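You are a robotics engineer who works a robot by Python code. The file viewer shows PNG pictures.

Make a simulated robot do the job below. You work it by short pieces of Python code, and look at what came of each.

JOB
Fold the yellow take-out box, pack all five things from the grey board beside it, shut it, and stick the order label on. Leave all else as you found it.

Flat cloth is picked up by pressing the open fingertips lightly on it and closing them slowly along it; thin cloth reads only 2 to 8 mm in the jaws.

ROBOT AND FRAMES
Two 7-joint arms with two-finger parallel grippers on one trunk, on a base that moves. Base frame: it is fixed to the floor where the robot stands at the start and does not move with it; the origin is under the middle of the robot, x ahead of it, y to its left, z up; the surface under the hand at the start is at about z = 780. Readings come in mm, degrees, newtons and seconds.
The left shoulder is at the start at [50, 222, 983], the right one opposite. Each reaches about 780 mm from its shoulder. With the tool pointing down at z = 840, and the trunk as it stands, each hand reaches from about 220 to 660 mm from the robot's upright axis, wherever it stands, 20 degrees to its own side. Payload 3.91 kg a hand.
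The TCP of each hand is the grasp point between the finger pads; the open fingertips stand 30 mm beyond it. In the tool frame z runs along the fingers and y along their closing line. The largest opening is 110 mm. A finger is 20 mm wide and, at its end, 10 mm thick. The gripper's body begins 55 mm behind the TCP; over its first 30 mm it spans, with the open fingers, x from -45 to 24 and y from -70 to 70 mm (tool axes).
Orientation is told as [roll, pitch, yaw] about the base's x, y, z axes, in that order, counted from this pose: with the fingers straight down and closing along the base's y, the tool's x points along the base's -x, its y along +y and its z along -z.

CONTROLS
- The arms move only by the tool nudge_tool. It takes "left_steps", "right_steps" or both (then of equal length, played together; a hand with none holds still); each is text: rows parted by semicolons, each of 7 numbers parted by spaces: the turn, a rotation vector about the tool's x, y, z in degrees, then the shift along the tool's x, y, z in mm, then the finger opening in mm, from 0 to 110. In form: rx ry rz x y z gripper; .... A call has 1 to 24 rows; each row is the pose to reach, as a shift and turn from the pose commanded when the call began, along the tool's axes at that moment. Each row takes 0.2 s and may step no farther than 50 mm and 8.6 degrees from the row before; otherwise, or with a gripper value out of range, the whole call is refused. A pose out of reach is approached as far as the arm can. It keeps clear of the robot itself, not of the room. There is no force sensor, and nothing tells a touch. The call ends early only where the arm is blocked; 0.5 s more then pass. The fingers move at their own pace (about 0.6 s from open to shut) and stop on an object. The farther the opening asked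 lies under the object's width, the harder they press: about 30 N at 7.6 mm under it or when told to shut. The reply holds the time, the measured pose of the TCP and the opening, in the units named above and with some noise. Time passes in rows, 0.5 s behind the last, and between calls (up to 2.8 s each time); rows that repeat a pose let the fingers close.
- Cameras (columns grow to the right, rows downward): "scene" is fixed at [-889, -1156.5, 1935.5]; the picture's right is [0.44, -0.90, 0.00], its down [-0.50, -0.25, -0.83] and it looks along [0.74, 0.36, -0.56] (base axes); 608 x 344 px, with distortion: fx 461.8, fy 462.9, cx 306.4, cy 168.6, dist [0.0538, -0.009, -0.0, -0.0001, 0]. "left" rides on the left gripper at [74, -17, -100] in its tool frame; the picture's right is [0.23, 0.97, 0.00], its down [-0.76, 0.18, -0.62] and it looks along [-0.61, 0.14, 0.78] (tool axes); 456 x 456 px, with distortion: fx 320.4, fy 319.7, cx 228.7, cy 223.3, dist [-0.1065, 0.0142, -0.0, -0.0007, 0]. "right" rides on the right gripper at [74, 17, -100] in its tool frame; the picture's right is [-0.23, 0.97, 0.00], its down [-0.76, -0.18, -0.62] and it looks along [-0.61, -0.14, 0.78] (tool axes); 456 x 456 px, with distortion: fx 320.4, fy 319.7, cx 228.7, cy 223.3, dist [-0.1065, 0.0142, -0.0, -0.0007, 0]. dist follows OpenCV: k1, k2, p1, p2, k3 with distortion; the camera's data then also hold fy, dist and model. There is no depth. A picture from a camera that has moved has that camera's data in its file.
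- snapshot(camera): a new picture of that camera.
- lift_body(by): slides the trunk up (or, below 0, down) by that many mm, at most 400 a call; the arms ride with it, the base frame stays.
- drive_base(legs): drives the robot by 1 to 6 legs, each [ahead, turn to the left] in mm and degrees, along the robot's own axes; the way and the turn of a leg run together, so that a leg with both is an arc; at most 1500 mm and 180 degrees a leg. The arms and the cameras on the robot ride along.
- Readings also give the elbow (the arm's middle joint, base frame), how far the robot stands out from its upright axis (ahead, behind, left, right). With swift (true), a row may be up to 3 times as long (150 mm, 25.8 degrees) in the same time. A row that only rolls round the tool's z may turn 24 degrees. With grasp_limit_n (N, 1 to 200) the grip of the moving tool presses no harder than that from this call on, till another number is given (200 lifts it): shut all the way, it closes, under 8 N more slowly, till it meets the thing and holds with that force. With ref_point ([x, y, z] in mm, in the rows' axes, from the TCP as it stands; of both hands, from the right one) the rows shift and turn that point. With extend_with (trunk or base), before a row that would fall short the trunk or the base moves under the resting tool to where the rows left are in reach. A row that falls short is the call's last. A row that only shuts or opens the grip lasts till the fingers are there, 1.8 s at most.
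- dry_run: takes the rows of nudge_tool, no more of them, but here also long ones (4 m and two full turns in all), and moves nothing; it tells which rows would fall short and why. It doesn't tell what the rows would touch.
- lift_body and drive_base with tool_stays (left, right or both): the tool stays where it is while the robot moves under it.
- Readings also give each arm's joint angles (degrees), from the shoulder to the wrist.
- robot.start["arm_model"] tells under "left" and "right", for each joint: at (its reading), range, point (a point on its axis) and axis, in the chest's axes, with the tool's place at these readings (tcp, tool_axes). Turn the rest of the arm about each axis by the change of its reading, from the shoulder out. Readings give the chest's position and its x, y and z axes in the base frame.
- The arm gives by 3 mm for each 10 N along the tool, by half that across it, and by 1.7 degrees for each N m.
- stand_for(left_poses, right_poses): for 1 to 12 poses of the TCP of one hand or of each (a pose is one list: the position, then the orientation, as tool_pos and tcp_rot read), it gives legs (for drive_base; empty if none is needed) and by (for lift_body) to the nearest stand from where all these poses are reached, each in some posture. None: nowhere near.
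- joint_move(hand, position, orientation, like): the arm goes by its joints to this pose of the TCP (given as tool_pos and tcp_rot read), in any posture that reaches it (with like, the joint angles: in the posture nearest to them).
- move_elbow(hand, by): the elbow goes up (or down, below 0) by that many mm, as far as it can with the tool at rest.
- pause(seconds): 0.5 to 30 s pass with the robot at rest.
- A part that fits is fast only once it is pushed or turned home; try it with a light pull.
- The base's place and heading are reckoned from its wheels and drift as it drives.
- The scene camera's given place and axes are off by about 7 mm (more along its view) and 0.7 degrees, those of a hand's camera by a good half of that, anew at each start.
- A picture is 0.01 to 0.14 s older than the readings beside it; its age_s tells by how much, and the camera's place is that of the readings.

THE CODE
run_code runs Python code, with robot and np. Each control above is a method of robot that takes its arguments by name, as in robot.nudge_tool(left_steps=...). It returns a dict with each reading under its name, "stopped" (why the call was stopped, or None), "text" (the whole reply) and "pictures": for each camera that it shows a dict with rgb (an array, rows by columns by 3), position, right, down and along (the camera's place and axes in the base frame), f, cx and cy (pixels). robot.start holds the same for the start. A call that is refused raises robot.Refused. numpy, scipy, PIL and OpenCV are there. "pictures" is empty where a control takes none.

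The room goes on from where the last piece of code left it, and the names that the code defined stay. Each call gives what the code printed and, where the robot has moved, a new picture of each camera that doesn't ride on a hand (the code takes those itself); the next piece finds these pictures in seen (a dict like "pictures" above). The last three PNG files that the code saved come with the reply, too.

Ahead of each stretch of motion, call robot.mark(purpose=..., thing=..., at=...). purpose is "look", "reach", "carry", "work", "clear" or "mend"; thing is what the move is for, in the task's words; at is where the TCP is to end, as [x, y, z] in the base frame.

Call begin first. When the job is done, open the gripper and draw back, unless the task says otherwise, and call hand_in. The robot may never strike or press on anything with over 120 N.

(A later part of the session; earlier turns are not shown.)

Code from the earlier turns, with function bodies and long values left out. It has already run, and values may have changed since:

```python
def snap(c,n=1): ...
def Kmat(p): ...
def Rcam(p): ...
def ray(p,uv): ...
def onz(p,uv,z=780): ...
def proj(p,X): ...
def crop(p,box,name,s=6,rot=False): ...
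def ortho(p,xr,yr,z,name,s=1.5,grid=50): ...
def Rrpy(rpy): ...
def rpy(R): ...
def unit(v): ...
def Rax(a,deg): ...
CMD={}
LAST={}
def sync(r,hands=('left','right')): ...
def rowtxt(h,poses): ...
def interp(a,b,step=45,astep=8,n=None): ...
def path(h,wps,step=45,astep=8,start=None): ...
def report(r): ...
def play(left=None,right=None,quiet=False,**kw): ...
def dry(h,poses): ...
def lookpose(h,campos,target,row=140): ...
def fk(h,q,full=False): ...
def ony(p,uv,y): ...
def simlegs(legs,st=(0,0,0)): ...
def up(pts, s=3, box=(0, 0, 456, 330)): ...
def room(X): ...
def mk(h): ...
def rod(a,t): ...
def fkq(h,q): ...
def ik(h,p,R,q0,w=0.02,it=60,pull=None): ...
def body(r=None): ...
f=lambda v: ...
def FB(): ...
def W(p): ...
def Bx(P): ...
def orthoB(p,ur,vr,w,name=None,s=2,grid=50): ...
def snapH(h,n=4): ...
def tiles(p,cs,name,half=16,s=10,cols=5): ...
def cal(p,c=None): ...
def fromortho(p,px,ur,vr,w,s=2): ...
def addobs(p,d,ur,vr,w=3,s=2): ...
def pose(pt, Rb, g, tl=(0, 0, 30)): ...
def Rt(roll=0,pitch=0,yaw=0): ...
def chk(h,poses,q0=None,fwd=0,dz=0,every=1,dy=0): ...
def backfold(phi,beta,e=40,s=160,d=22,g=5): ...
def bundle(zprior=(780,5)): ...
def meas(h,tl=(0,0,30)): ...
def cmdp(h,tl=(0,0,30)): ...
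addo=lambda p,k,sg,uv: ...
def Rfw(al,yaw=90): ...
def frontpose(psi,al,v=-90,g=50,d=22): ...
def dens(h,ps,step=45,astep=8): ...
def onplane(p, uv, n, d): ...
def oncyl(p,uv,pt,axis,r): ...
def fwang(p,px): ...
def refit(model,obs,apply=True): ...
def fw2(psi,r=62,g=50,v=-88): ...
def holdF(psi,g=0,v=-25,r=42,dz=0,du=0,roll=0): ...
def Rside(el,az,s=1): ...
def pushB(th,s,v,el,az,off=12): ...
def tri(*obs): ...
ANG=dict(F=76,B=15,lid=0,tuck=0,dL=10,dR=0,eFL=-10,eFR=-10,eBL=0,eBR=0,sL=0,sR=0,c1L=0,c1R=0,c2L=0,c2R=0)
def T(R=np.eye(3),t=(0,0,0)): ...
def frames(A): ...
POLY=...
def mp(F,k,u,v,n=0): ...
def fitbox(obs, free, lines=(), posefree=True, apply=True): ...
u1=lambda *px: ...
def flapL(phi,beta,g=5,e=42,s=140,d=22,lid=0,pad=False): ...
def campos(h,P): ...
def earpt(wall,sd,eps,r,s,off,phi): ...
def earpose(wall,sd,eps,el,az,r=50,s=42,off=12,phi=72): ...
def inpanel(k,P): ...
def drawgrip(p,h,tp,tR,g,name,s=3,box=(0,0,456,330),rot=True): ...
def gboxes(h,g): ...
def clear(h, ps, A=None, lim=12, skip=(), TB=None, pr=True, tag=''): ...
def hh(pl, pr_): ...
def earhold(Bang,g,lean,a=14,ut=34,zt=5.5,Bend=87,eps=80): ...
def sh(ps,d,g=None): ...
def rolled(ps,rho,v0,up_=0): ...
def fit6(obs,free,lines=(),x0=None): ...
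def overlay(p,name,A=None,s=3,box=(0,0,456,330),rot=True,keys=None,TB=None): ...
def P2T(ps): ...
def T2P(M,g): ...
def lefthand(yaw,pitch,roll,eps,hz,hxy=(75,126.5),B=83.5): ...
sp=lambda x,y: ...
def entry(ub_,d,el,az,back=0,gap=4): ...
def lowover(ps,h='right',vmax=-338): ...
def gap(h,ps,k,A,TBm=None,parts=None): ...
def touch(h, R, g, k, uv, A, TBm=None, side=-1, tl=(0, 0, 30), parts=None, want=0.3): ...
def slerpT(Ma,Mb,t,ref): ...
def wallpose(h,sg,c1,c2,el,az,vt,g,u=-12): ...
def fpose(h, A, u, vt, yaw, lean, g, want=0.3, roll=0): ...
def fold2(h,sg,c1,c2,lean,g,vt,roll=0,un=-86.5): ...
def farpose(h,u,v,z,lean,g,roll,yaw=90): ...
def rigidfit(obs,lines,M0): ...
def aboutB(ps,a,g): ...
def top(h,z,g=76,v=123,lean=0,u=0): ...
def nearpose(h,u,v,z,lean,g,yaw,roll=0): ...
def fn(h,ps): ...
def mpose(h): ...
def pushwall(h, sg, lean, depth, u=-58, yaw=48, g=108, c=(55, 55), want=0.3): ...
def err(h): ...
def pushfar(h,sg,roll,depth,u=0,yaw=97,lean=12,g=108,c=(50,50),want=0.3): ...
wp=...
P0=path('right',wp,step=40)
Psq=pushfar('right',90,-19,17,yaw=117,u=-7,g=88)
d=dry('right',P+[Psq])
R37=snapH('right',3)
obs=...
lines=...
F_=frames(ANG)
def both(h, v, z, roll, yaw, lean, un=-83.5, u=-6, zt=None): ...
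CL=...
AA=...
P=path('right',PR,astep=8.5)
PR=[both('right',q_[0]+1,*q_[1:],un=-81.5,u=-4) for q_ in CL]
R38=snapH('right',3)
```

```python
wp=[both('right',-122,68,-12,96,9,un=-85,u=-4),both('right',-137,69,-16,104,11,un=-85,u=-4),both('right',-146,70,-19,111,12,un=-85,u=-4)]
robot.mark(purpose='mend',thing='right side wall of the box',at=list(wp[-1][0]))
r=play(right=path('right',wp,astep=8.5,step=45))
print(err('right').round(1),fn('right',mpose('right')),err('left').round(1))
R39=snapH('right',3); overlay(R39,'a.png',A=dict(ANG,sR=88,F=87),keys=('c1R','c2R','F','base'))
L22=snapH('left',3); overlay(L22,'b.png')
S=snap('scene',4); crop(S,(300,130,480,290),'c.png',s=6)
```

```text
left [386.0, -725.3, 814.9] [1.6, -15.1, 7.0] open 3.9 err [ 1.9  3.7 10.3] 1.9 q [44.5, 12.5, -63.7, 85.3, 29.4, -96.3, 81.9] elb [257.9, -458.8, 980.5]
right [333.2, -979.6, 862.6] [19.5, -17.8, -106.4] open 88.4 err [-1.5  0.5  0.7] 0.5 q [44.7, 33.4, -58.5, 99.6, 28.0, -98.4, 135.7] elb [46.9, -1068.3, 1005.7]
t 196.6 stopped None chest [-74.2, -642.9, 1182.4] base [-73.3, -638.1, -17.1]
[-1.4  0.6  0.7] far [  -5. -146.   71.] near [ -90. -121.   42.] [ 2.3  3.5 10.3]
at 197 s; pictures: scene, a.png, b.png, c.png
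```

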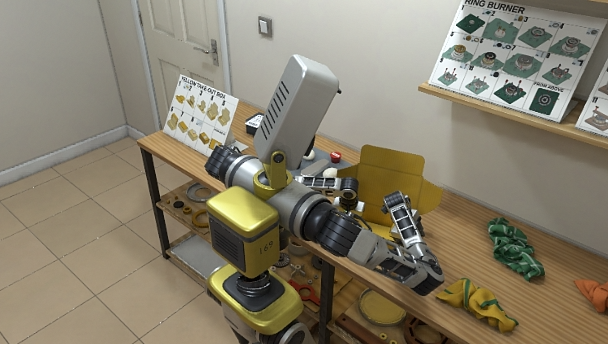

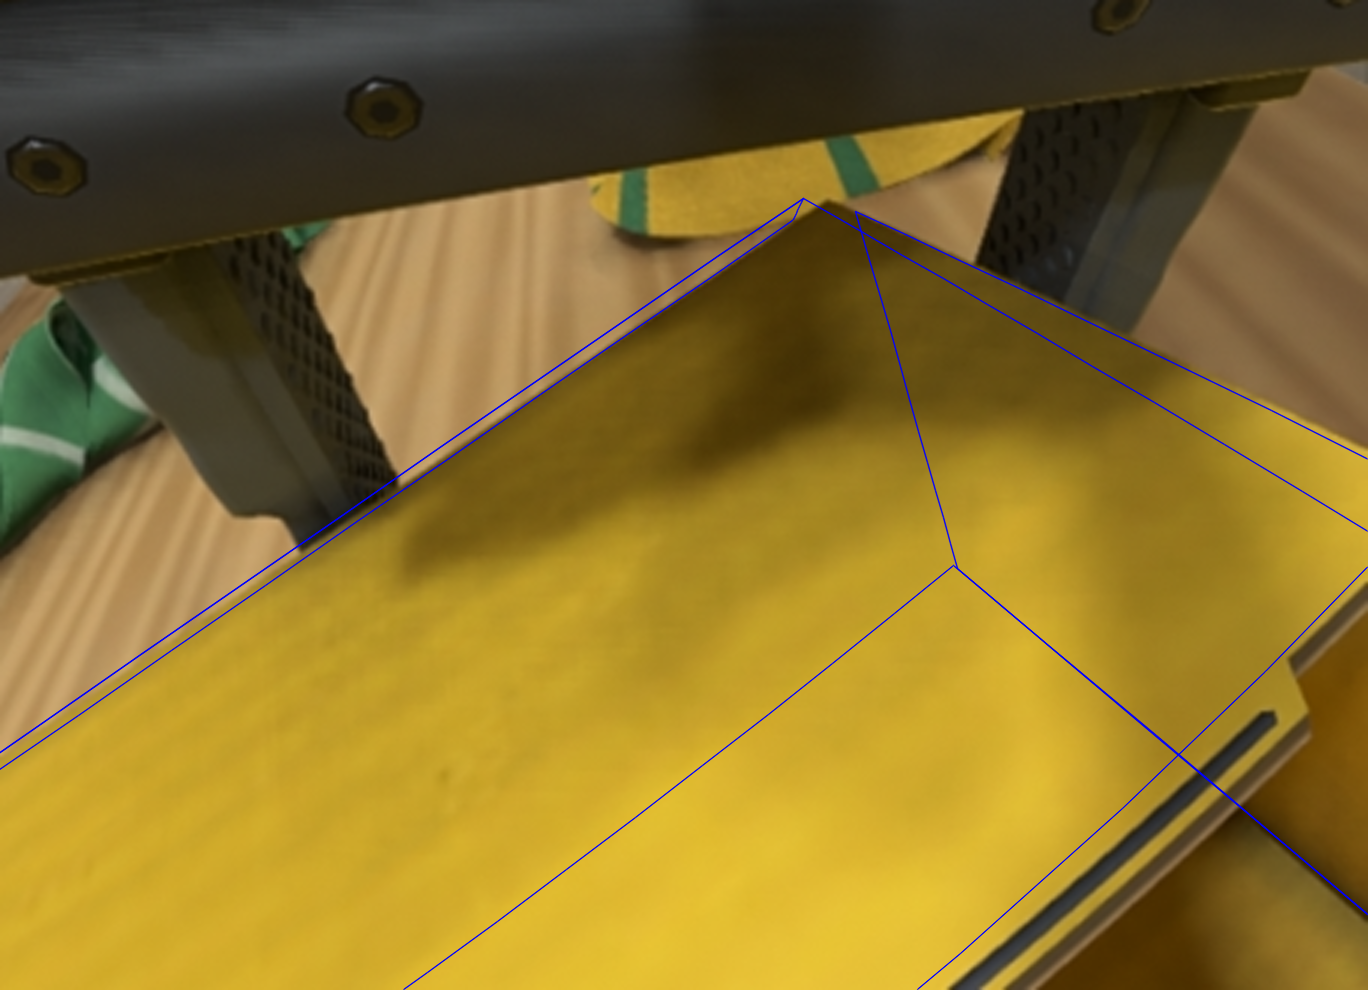

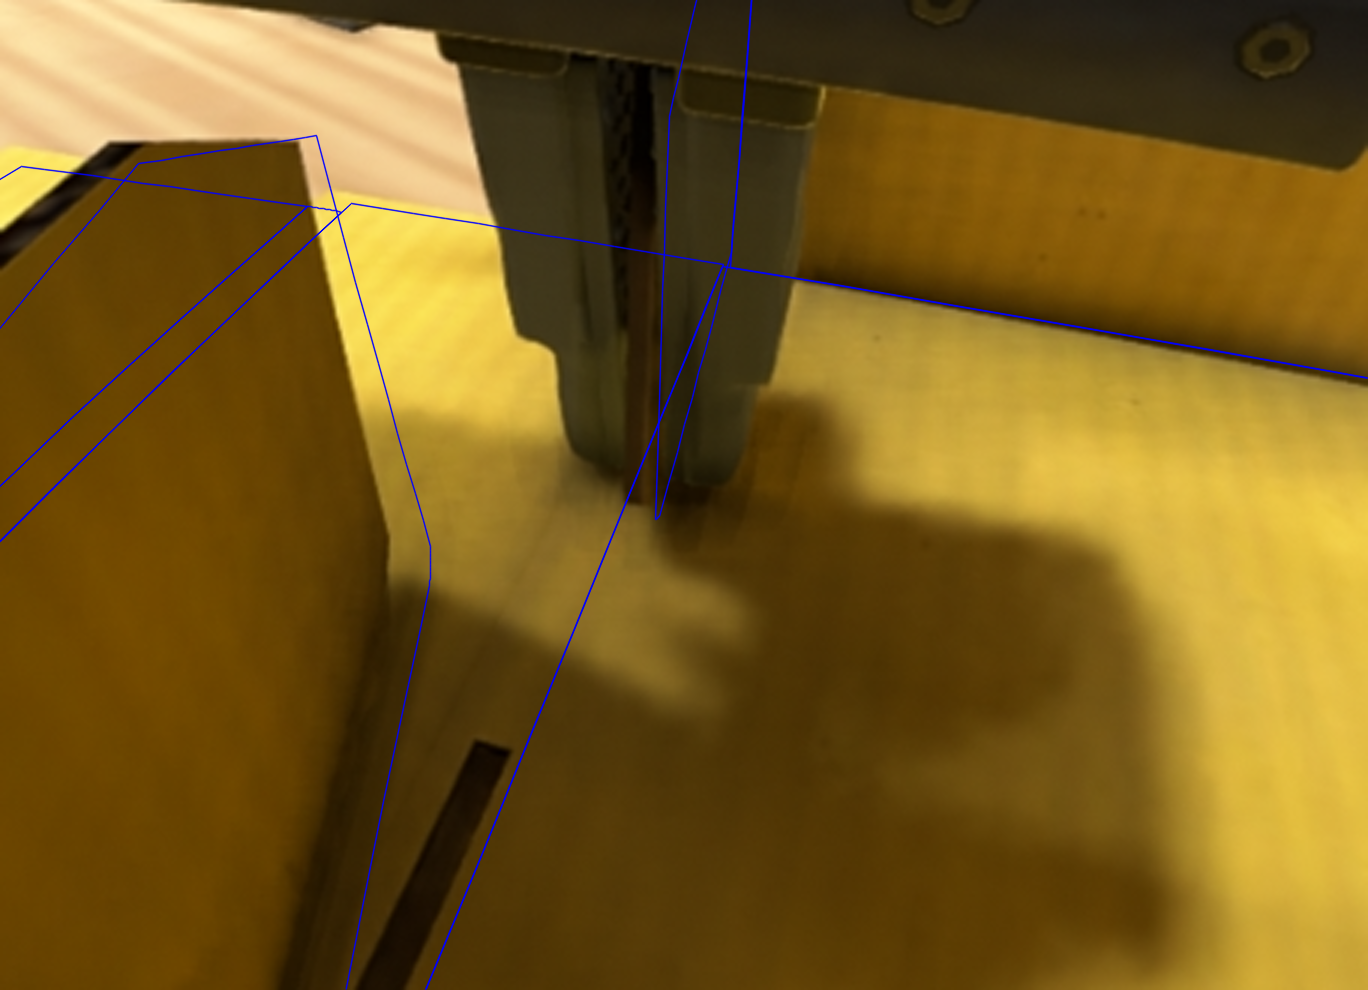

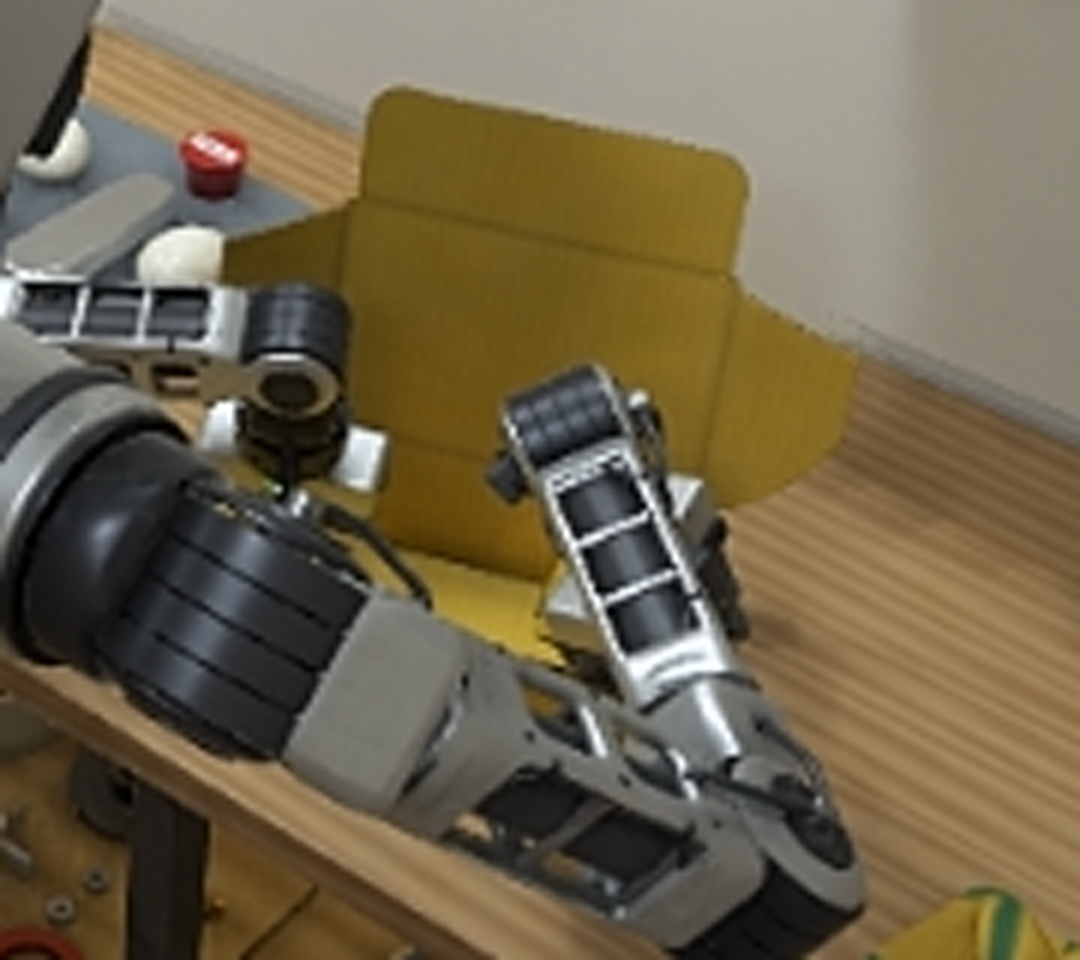

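```python
def biased(p,d):
    q=dict(p); q['tp']=p['tp']+FB()@np.array(d,float); q['position']=np.array(p['position'])+FB()@np.array(d,float); return q
L22b=biased(L22,(0,3,0))
ANG.update(sR=85,F=87)
obs=[(R39,u1(826,200),'c2R',(-78,-219.5,-1.5)),(R39,u1(1288,660),'c2R',(-59,-298,-1.5)),(L22b,u1(492,745),'base',(-26.5,122.5,1.5)),(L22b,u1(299,141),'eFL',(-145,201.5,1.5)),(L22b,u1(388,538),'eFL',(-88,201.5,1.5)),(L22b,u1(632,502),'eBL',(85,198,0))]
lines=[(R39,u1(1366,450),'c2R',(-78,-219.5,-1.5),(-75.2,-298,-1.5)),(R39,u1(1240,808),'base',(-80,100,1.5),(-80,-100,1.5)),(R39,u1(1366,915),'base',(-80,100,1.5),(-80,-100,1.5)),(R39,u1(0,768),'c2R',(70,-219.5,-1.5),(-70,-219.5,-1.5)),
(L22b,u1(1366,385),'base',(80,100,1.5),(80,-100,1.5)),(L22b,u1(795,281),'base',(80,100,1.5),(80,-100,1.5)),(L22b,u1(380,988),'base',(0,122.5,1.5),(-50,122.5,1.5))]
fitbox(obs,['c1R','sR','F','eFL','B','eBL'],lines)
F_=frames(ANG)
for k,m in (('c2R',(0,-298)),('c2R',(0,-219.5)),('sR',(0,-211))): print(k,mp(F_,k,*m).round(1))
print(fn('right',mpose('right')),meas('left').round(1),gap('right',mpose('right'),'sR',ANG),gap('right',mpose('right'),'c1R',ANG),gap('right',mpose('right'),'F',ANG))
overlay(R39,'a.png',keys=('c1R','c2R','F','base'))
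```

```text
shift [-0.4 12.  -0.3] sd [0.5 0.7 0.3] {'c1R': (48.0, 1.7), 'sR': (82.6, 0.9), 'F': (87.4, 1.2), 'eFL': (76.8, 1.1), 'B': (88.2, 1.3), 'eBL': (97.9, 1.0)} max res 1.6
c2R [  0.  -54.8  94.9]
c2R [   0.  -133.1   90.3]
sR [   0.  -138.7   83.8]
far [  -4. -158.   71.] near [ -89. -133.   42.] [ 30.9 115.7   5.9] 0.08984339153930243 0.12166290600963237 0.9194006360220763
at 197 s; pictures: a.png
```

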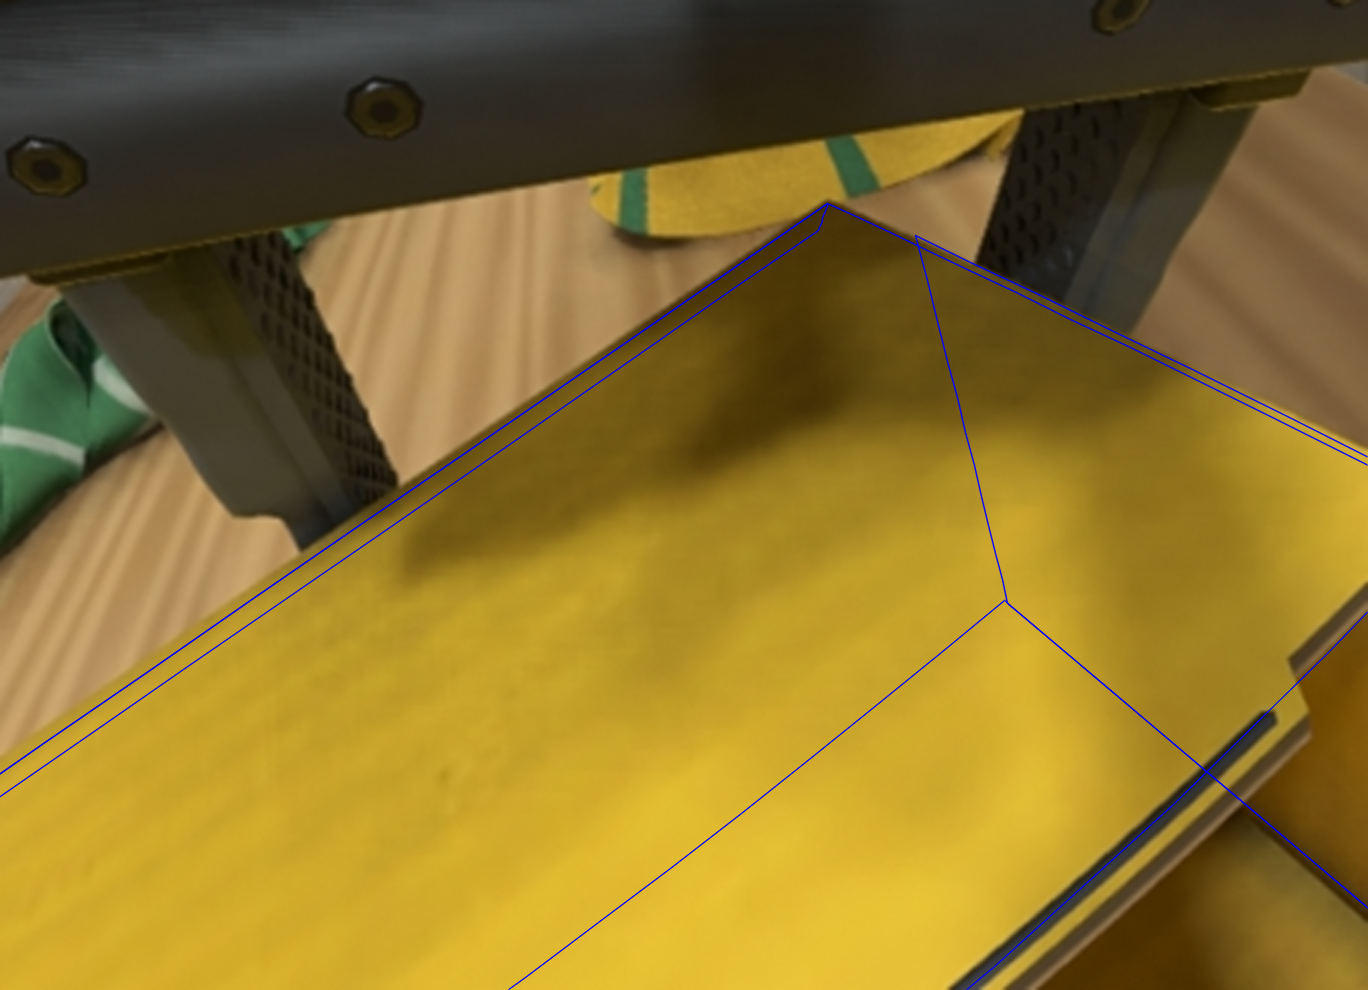

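```python
def corners(h,ps):
    s=1 if h=='left' else -1
    return np.array([Bx(ps[0]+ps[1]@[x,-s*(ps[2]/2+y),30]) for x in (-10,10) for y in (0,10)])
def edgepose(h,vE,zE,roll,yaw,lean,un=-82.5,u=-4):
    s=1 if h=='left' else -1; v,z=vE,zE
    for it in range(4):
        ps=both(h,v,z,roll,yaw,lean,un,u); C=corners(h,ps); k=C[:,2].argmin(); v+=vE-C[k,1]; z+=zE-C[k,2]
    return ps
def guard(h,wps,lim=3.5,**kw):
    for i,w in enumerate(wps):
        r=play(**{h:path(h,[w],astep=8.5)},quiet=True,**kw); e=err(h); print(i,e.round(1),fn(h,mpose(h)),'g',LAST[h+'_opening'])
        if r['stopped'] or max(abs(e[0]),abs(e[1]))>lim or abs(e[2])>2*lim: print('halt'); return False
    return True
A9=dict(ANG,sR=90)
for vE,zE in ((-139,68),(-135,78),(-128.5,88)):
    ps=edgepose('right',vE,zE,-19,110,14); print(corners('right',ps).round().tolist(),round(gap('right',ps,'sR',A9),1),round(gap('right',ps,'c1R',A9),1),fn('right',ps))
robot.mark(purpose='work',thing='right inner wall of the box',at=list(edgepose('right',-80,52,-8,91,6)[0]))
ok=guard('right',[edgepose('right',-136,76,-19,112,13),edgepose('right',-129,88,-19,110,15),edgepose('right',-121,88,-19,107,15)])
R40=snapH('right',3); overlay(R40,'a.png',A=dict(ANG,sR=90,c1R=70,c2R=45),keys=('c1R','c2R','F','base'))
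```

```text
[[-12.0, -157.0, 74.0], [-3.0, -159.0, 77.0], [-5.0, -139.0, 68.0], [4.0, -141.0, 71.0]] 1.8 1.6 far [  -4. -149.   73.] near [ -86. -128.   42.]
[[-12.0, -153.0, 84.0], [-3.0, -155.0, 87.0], [-5.0, -135.0, 78.0], [4.0, -137.0, 81.0]] 2.3 2.3 far [  -4. -145.   83.] near [ -86. -124.   52.]
[[-12.0, -146.0, 94.0], [-3.0, -149.0, 97.0], [-5.0, -128.0, 88.0], [4.0, -131.0, 91.0]] 2.1 1.6 far [  -4. -139.   93.] near [ -86. -117.   62.]
0 [-3.6 -0.3 -1.8] far [  -8. -146.   79.] near [ -90. -122.   49.] g 86.0
halt
at 197 s; pictures: scene, a.png
```

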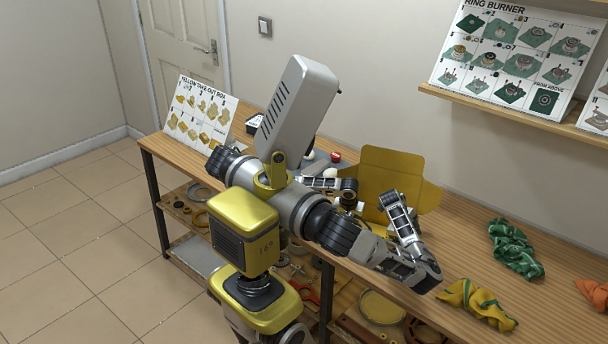

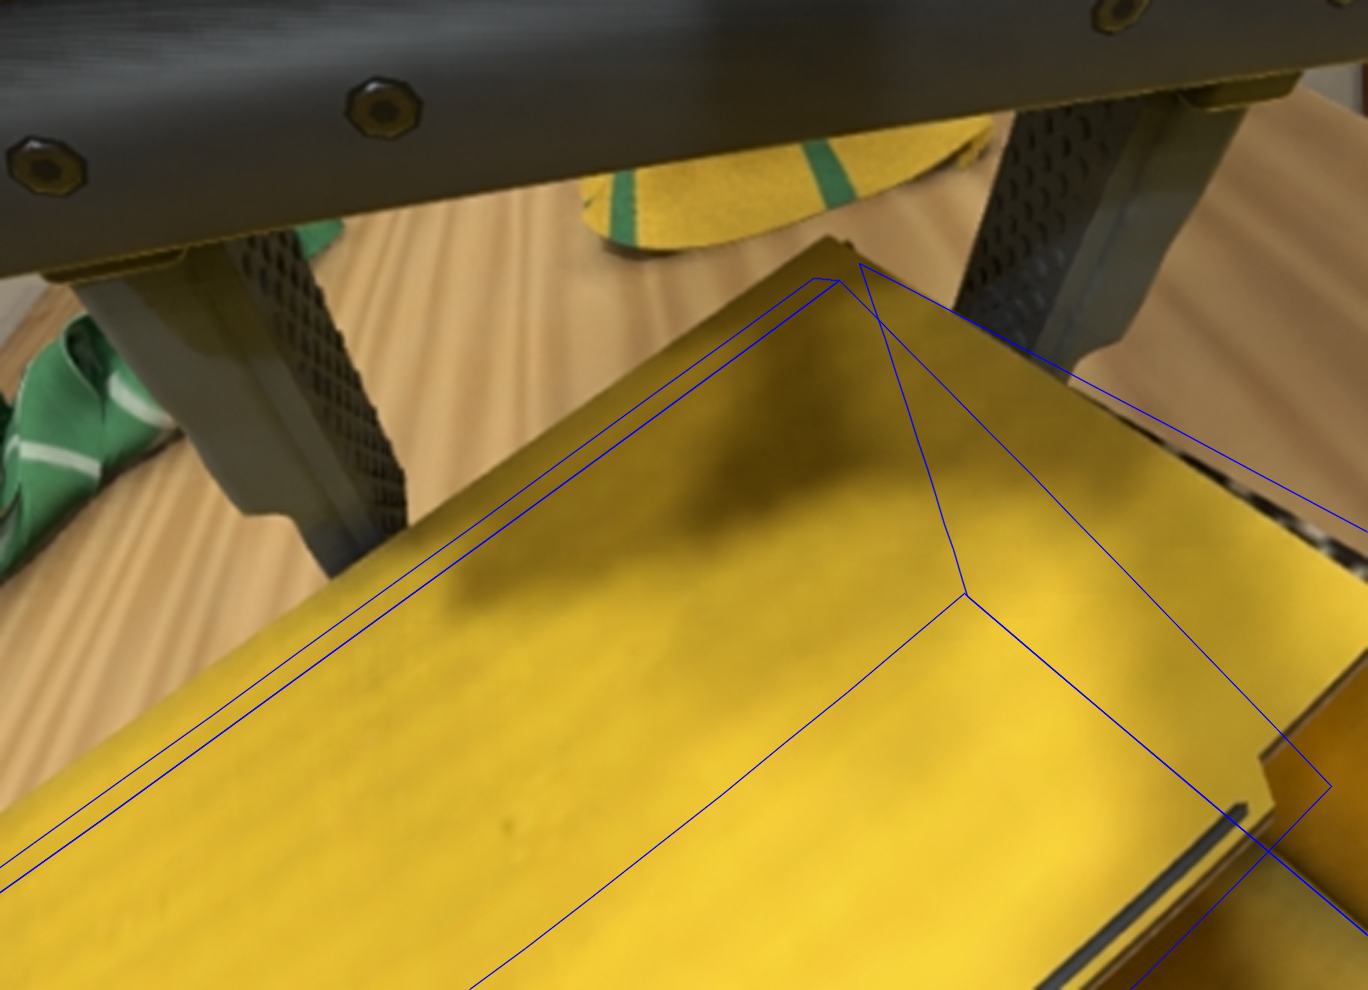

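```python
pR=snapH('right'); pL=snapH('left'); pS=snap('scene',4)
print(ANG); print(fn('right',mpose('right')),err('right'),err('left'))
crop(pR,(0,0,456,330),'r.png',3,True); crop(pL,(0,0,456,330),'l.png',3,True)
crop(pS,(300,60,608,300),'s.png',4)
print(POLY)
```

```text
{'F': np.float64(87.38817690522013), 'B': np.float64(88.24895766579886), 'lid': -2, 'tuck': 0, 'dL': 24, 'dR': np.float64(0.6766755459003425), 'eFL': np.float64(76.80162049839912), 'eFR': 92, 'eBL': np.float64(97.87401127275311), 'eBR': 92, 'sL': 0, 'sR': np.float64(82.62578185702415), 'c1L': 0, 'c1R': np.float64(47.986510843190125), 'c2L': 0, 'c2R': 46}
far [  -8. -146.   79.] near [ -90. -122.   49.] [-3.62447371 -0.25133812 -1.77195325] [ 2.12879323  3.11592413 10.33440258]
{'base': [(-81.5, -128), (81.5, -128), (81.5, 128), (-81.5, 128)], 'F': [(-81.5, -127), (-162.5, -127), (-162.5, -11), (-153, 0), (-162.5, 11), (-162.5, 127), (-81.5, 127)], 'B': [(81.5, -126.5), (161, -126.5), (164, -117), (164, 117), (161, 126.5), (81.5, 126.5)], 'lid': [(164, -116.5), (321, -116.5), (321, 116.5), (164, 116.5)], 'tuck': [(321, -111), (378, -110), (391, -104), (396, -90), (396, 90), (391, 104), (378, 110), (321, 111)], 'dL': [(164.5, 117), (166, 127), (171, 139), (181, 152), (196, 166), (213, 178), (233, 189.5), (289, 189.5), (314, 117)], 'eBL': [(85, 126.5), (85, 198), (88, 201.5), (145, 201.5), (157.6, 177.8), (160, 126.5)], 'eFL': [(-85, 126.5), (-85, 198), (-88, 201.5), (-145, 201.5), (-157.6, 177.8), (-160, 126.5)], 'sL': [(-82, 128), (82, 128), (82, 211), (-82, 211)], 'c1L': [(-78, 211), (78, 211), (78, 219.5), (-78, 219.5)], 'c2L': [(-78, 219.5), (78, 219.5), (75.2, 298), (-75.2, 298)], 'dR': [(164.5, -117), (166, -127), (171, -139), (181, -152), (196, -166), (213, -178), (233, -189.5), (289, -189.5), (314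, -117)], 'eBR': [(85, -126.5), (85, -198), (88, -201.5), (145, -201.5), (157.6, -177.8), (160, -126.5)], 'eFR': [(-85, -126.5), (-85, -198), (-88, -201.5), (-145, -201.5), (-157.6, -177.8), (-160, -126.5)], 'sR': [(-82, -128), (82, -128), (82, -211), (-82, -211)], 'c1R': [(-78, -211), (78, -211), (78, -219.5), (-78, -219.5)], 'c2R': [(-78, -219.5), (78, -219.5), (75.2, -298), (-75.2, -298)]}
at 197 s; pictures: r.png, l.png, s.png
```

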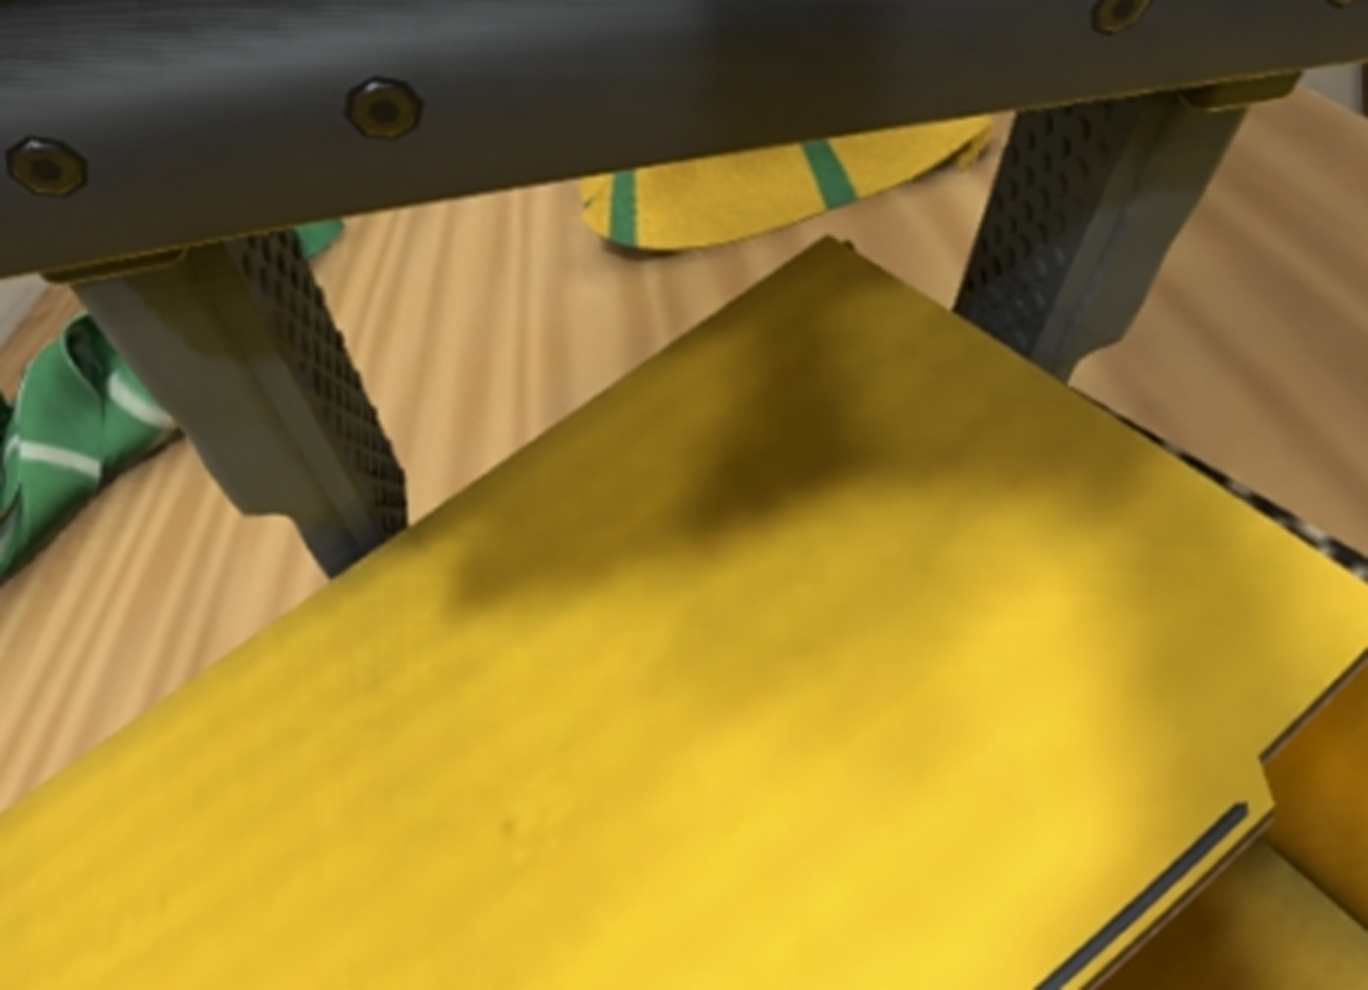

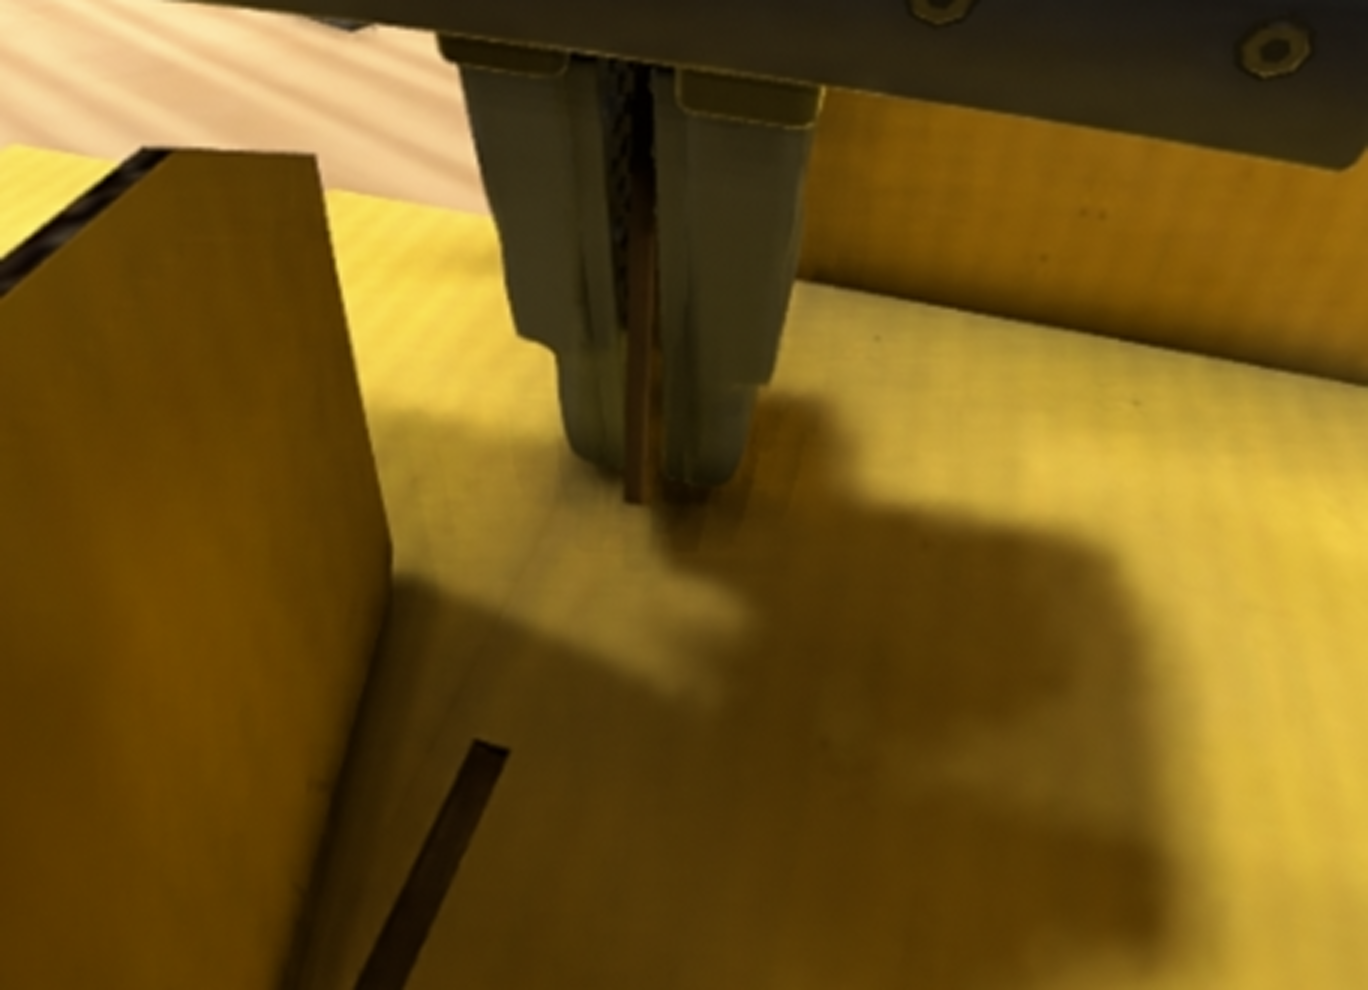

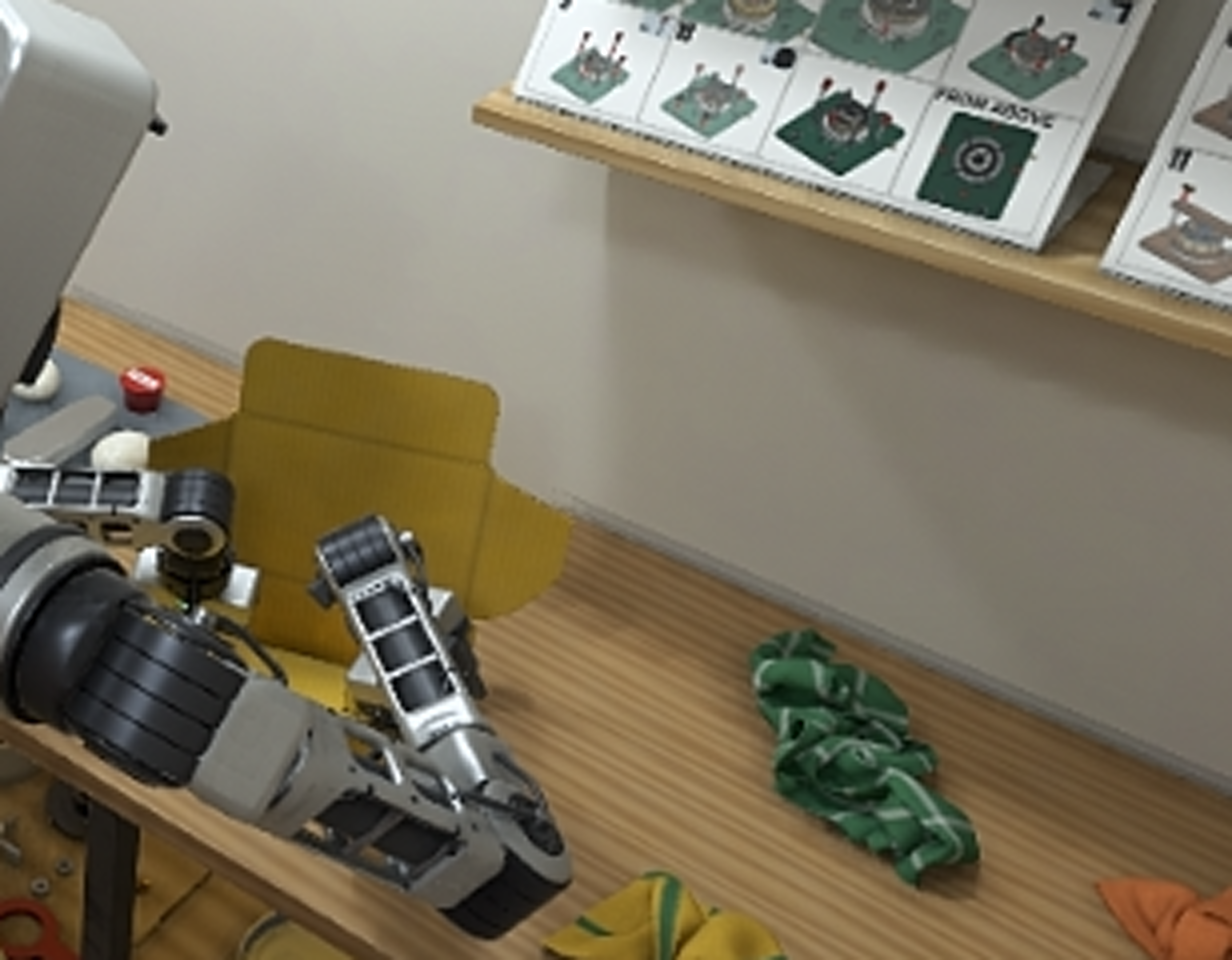

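```python
print(corners('right',mpose('right')).round(1))
A=dict(ANG,sR=89,c1R=48,c2R=46,F=90)
overlay(pR,'o.png',A,box=(0,0,456,456),s=2)
Fm=frames(A)
for k,v in (('sR',-211),('c1R',-219.5),('c2R',-298)):
    print(k,mp(Fm,k,0,v,-1.5).round(1))
for a in [(-131,80,-19,111,14),(-129,88,-19,110,15),(-121,88,-19,107,15),(-111,84,-19,103,15)]:
    ps=edgepose('right',*a,un=-85); print(a,fn('right',ps),round(ps[2],1)); print(corners('right',ps).round(0).tolist())
```

```text
[[ -15.8 -153.7   80.3]
 [  -6.8 -156.4   83.6]
 [  -8.4 -136.2   74.1]
 [   0.6 -138.8   77.4]]
sR [   0.  -130.9   84.5]
c1R [   0.  -124.3   91.4]
c2R [  0.  -44.8  87.7]
(-131, 80, -19, 111, 14) far [  -4. -141.   85.] near [ -89. -118.   53.] 88.4
[[-12.0, -149.0, 86.0], [-3.0, -151.0, 89.0], [-5.0, -131.0, 80.0], [4.0, -134.0, 83.0]]
(-129, 88, -19, 110, 15) far [  -4. -139.   93.] near [ -88. -118.   60.] 88.0
[[-12.0, -147.0, 94.0], [-3.0, -149.0, 98.0], [-5.0, -129.0, 88.0], [4.0, -131.0, 92.0]]
(-121, 88, -19, 107, 15) far [  -4. -131.   93.] near [ -88. -114.   62.] 85.9
[[-12.0, -139.0, 94.0], [-2.0, -141.0, 98.0], [-6.0, -121.0, 88.0], [4.0, -123.0, 91.0]]
(-111, 84, -19, 103, 15) far [  -4. -121.   89.] near [ -87. -110.   61.] 83.5
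[[-11.0, -129.0, 90.0], [-2.0, -131.0, 93.0], [-6.0, -111.0, 84.0], [3.0, -112.0, 87.0]]
at 197 s; pictures: o.png
```

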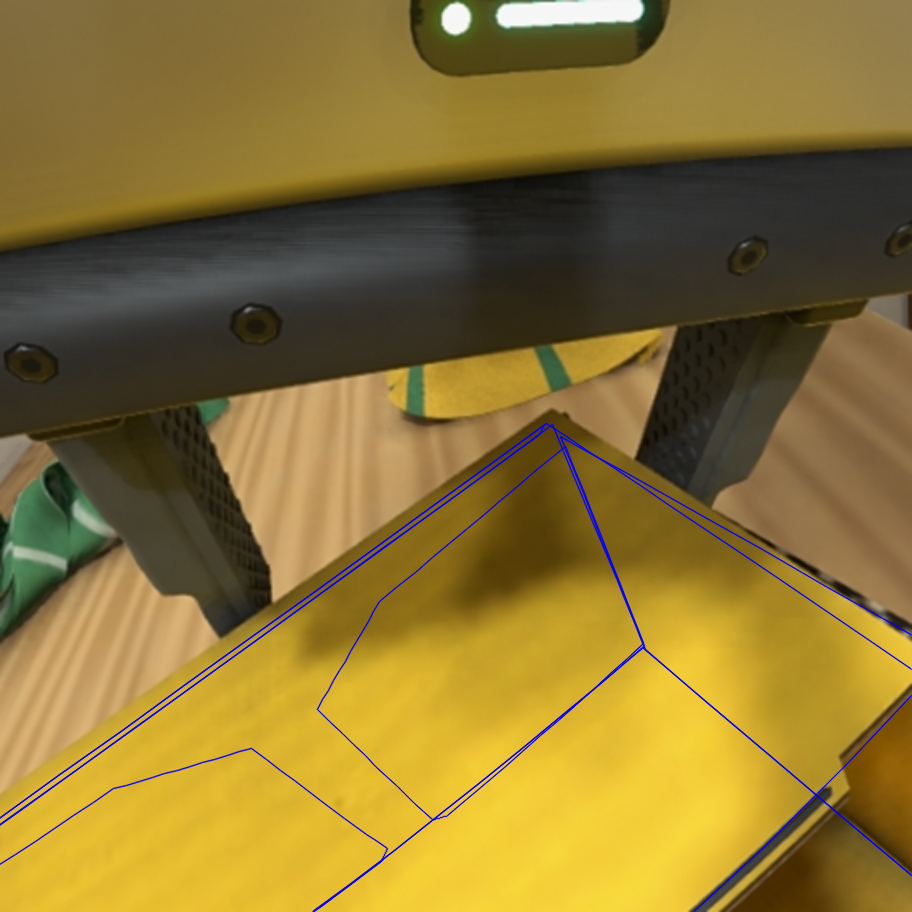

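```python
robot.mark(purpose='work',thing='yellow take-out box: right inner wall',at=list(edgepose('right',-121,88,-19,107,15,un=-84.5)[0].round()))
wp=[edgepose('right',*a,un=-84.5) for a in [(-133,82,-19,111,14),(-128,88,-19,110,15),(-121,88,-19,107,15)]]
guard('right',wp,lim=4.5)
print(corners('right',mpose('right')).round(1))
pR=snapH('right'); overlay(pR,'o.png',dict(ANG,sR=90,c1R=25,c2R=72,F=90),box=(0,0,456,456),s=2)
```

```text
0 [-1.8 -0.1 -1. ] far [  -6. -143.   86.] near [ -90. -120.   54.] g 88.6
1 [-1.6 -2.6 -0.9] far [  -5. -141.   92.] near [ -90. -119.   59.] g 88.6
2 [-2. -7. -0.] far [  -6. -140.   93.] near [ -90. -121.   62.] g 86.3
halt
[[ -13.9 -147.5   94.9]
 [  -4.8 -149.6   98.3]
 [  -7.5 -129.7   88.5]
 [   1.6 -131.7   91.9]]
at 200 s; pictures: scene, o.png
```

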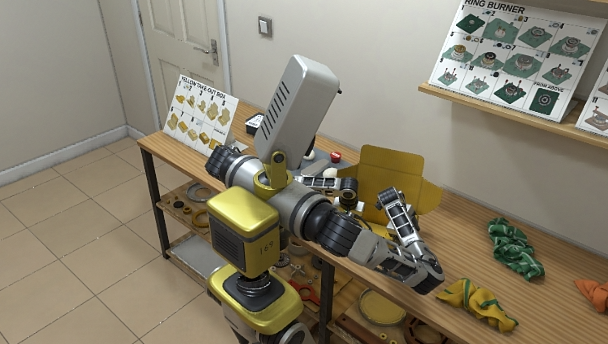

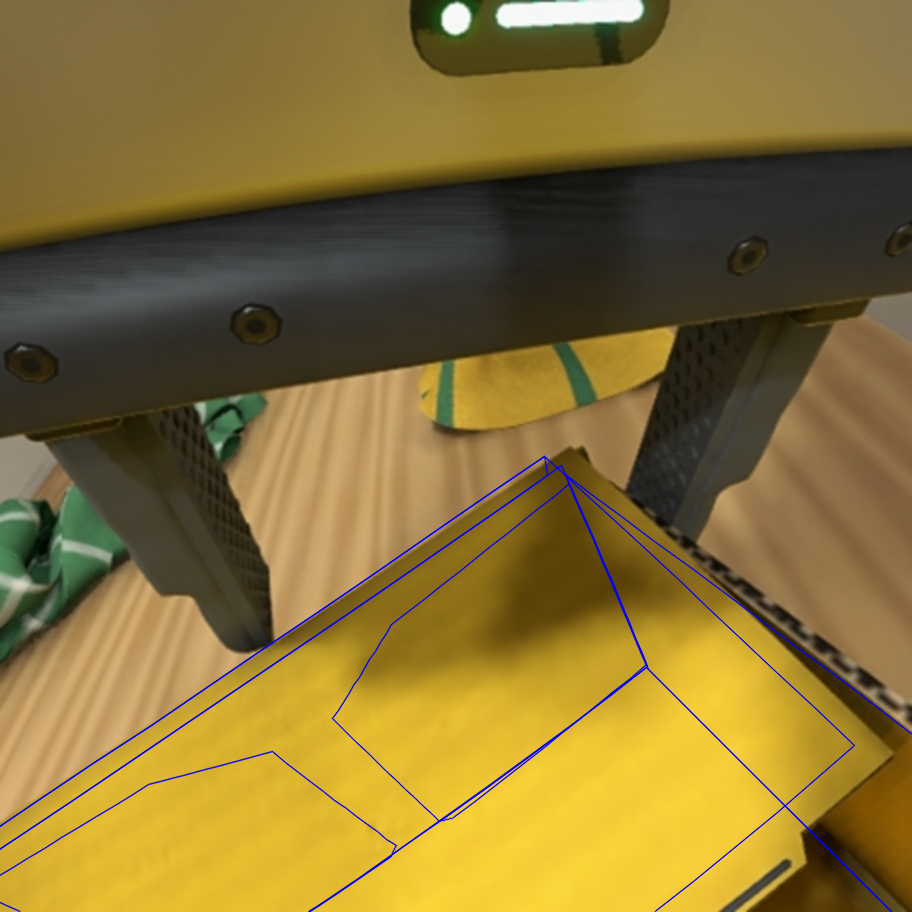

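```python
pL=snapH('left'); print(err('left'))
crop(pR,(0,0,456,330),'r.png',3,True); crop(pL,(0,0,456,330),'l.png',3,True)
```

```text
[ 2.19845026  2.8074636  11.03440258]
at 200 s; pictures: r.png, l.png
```

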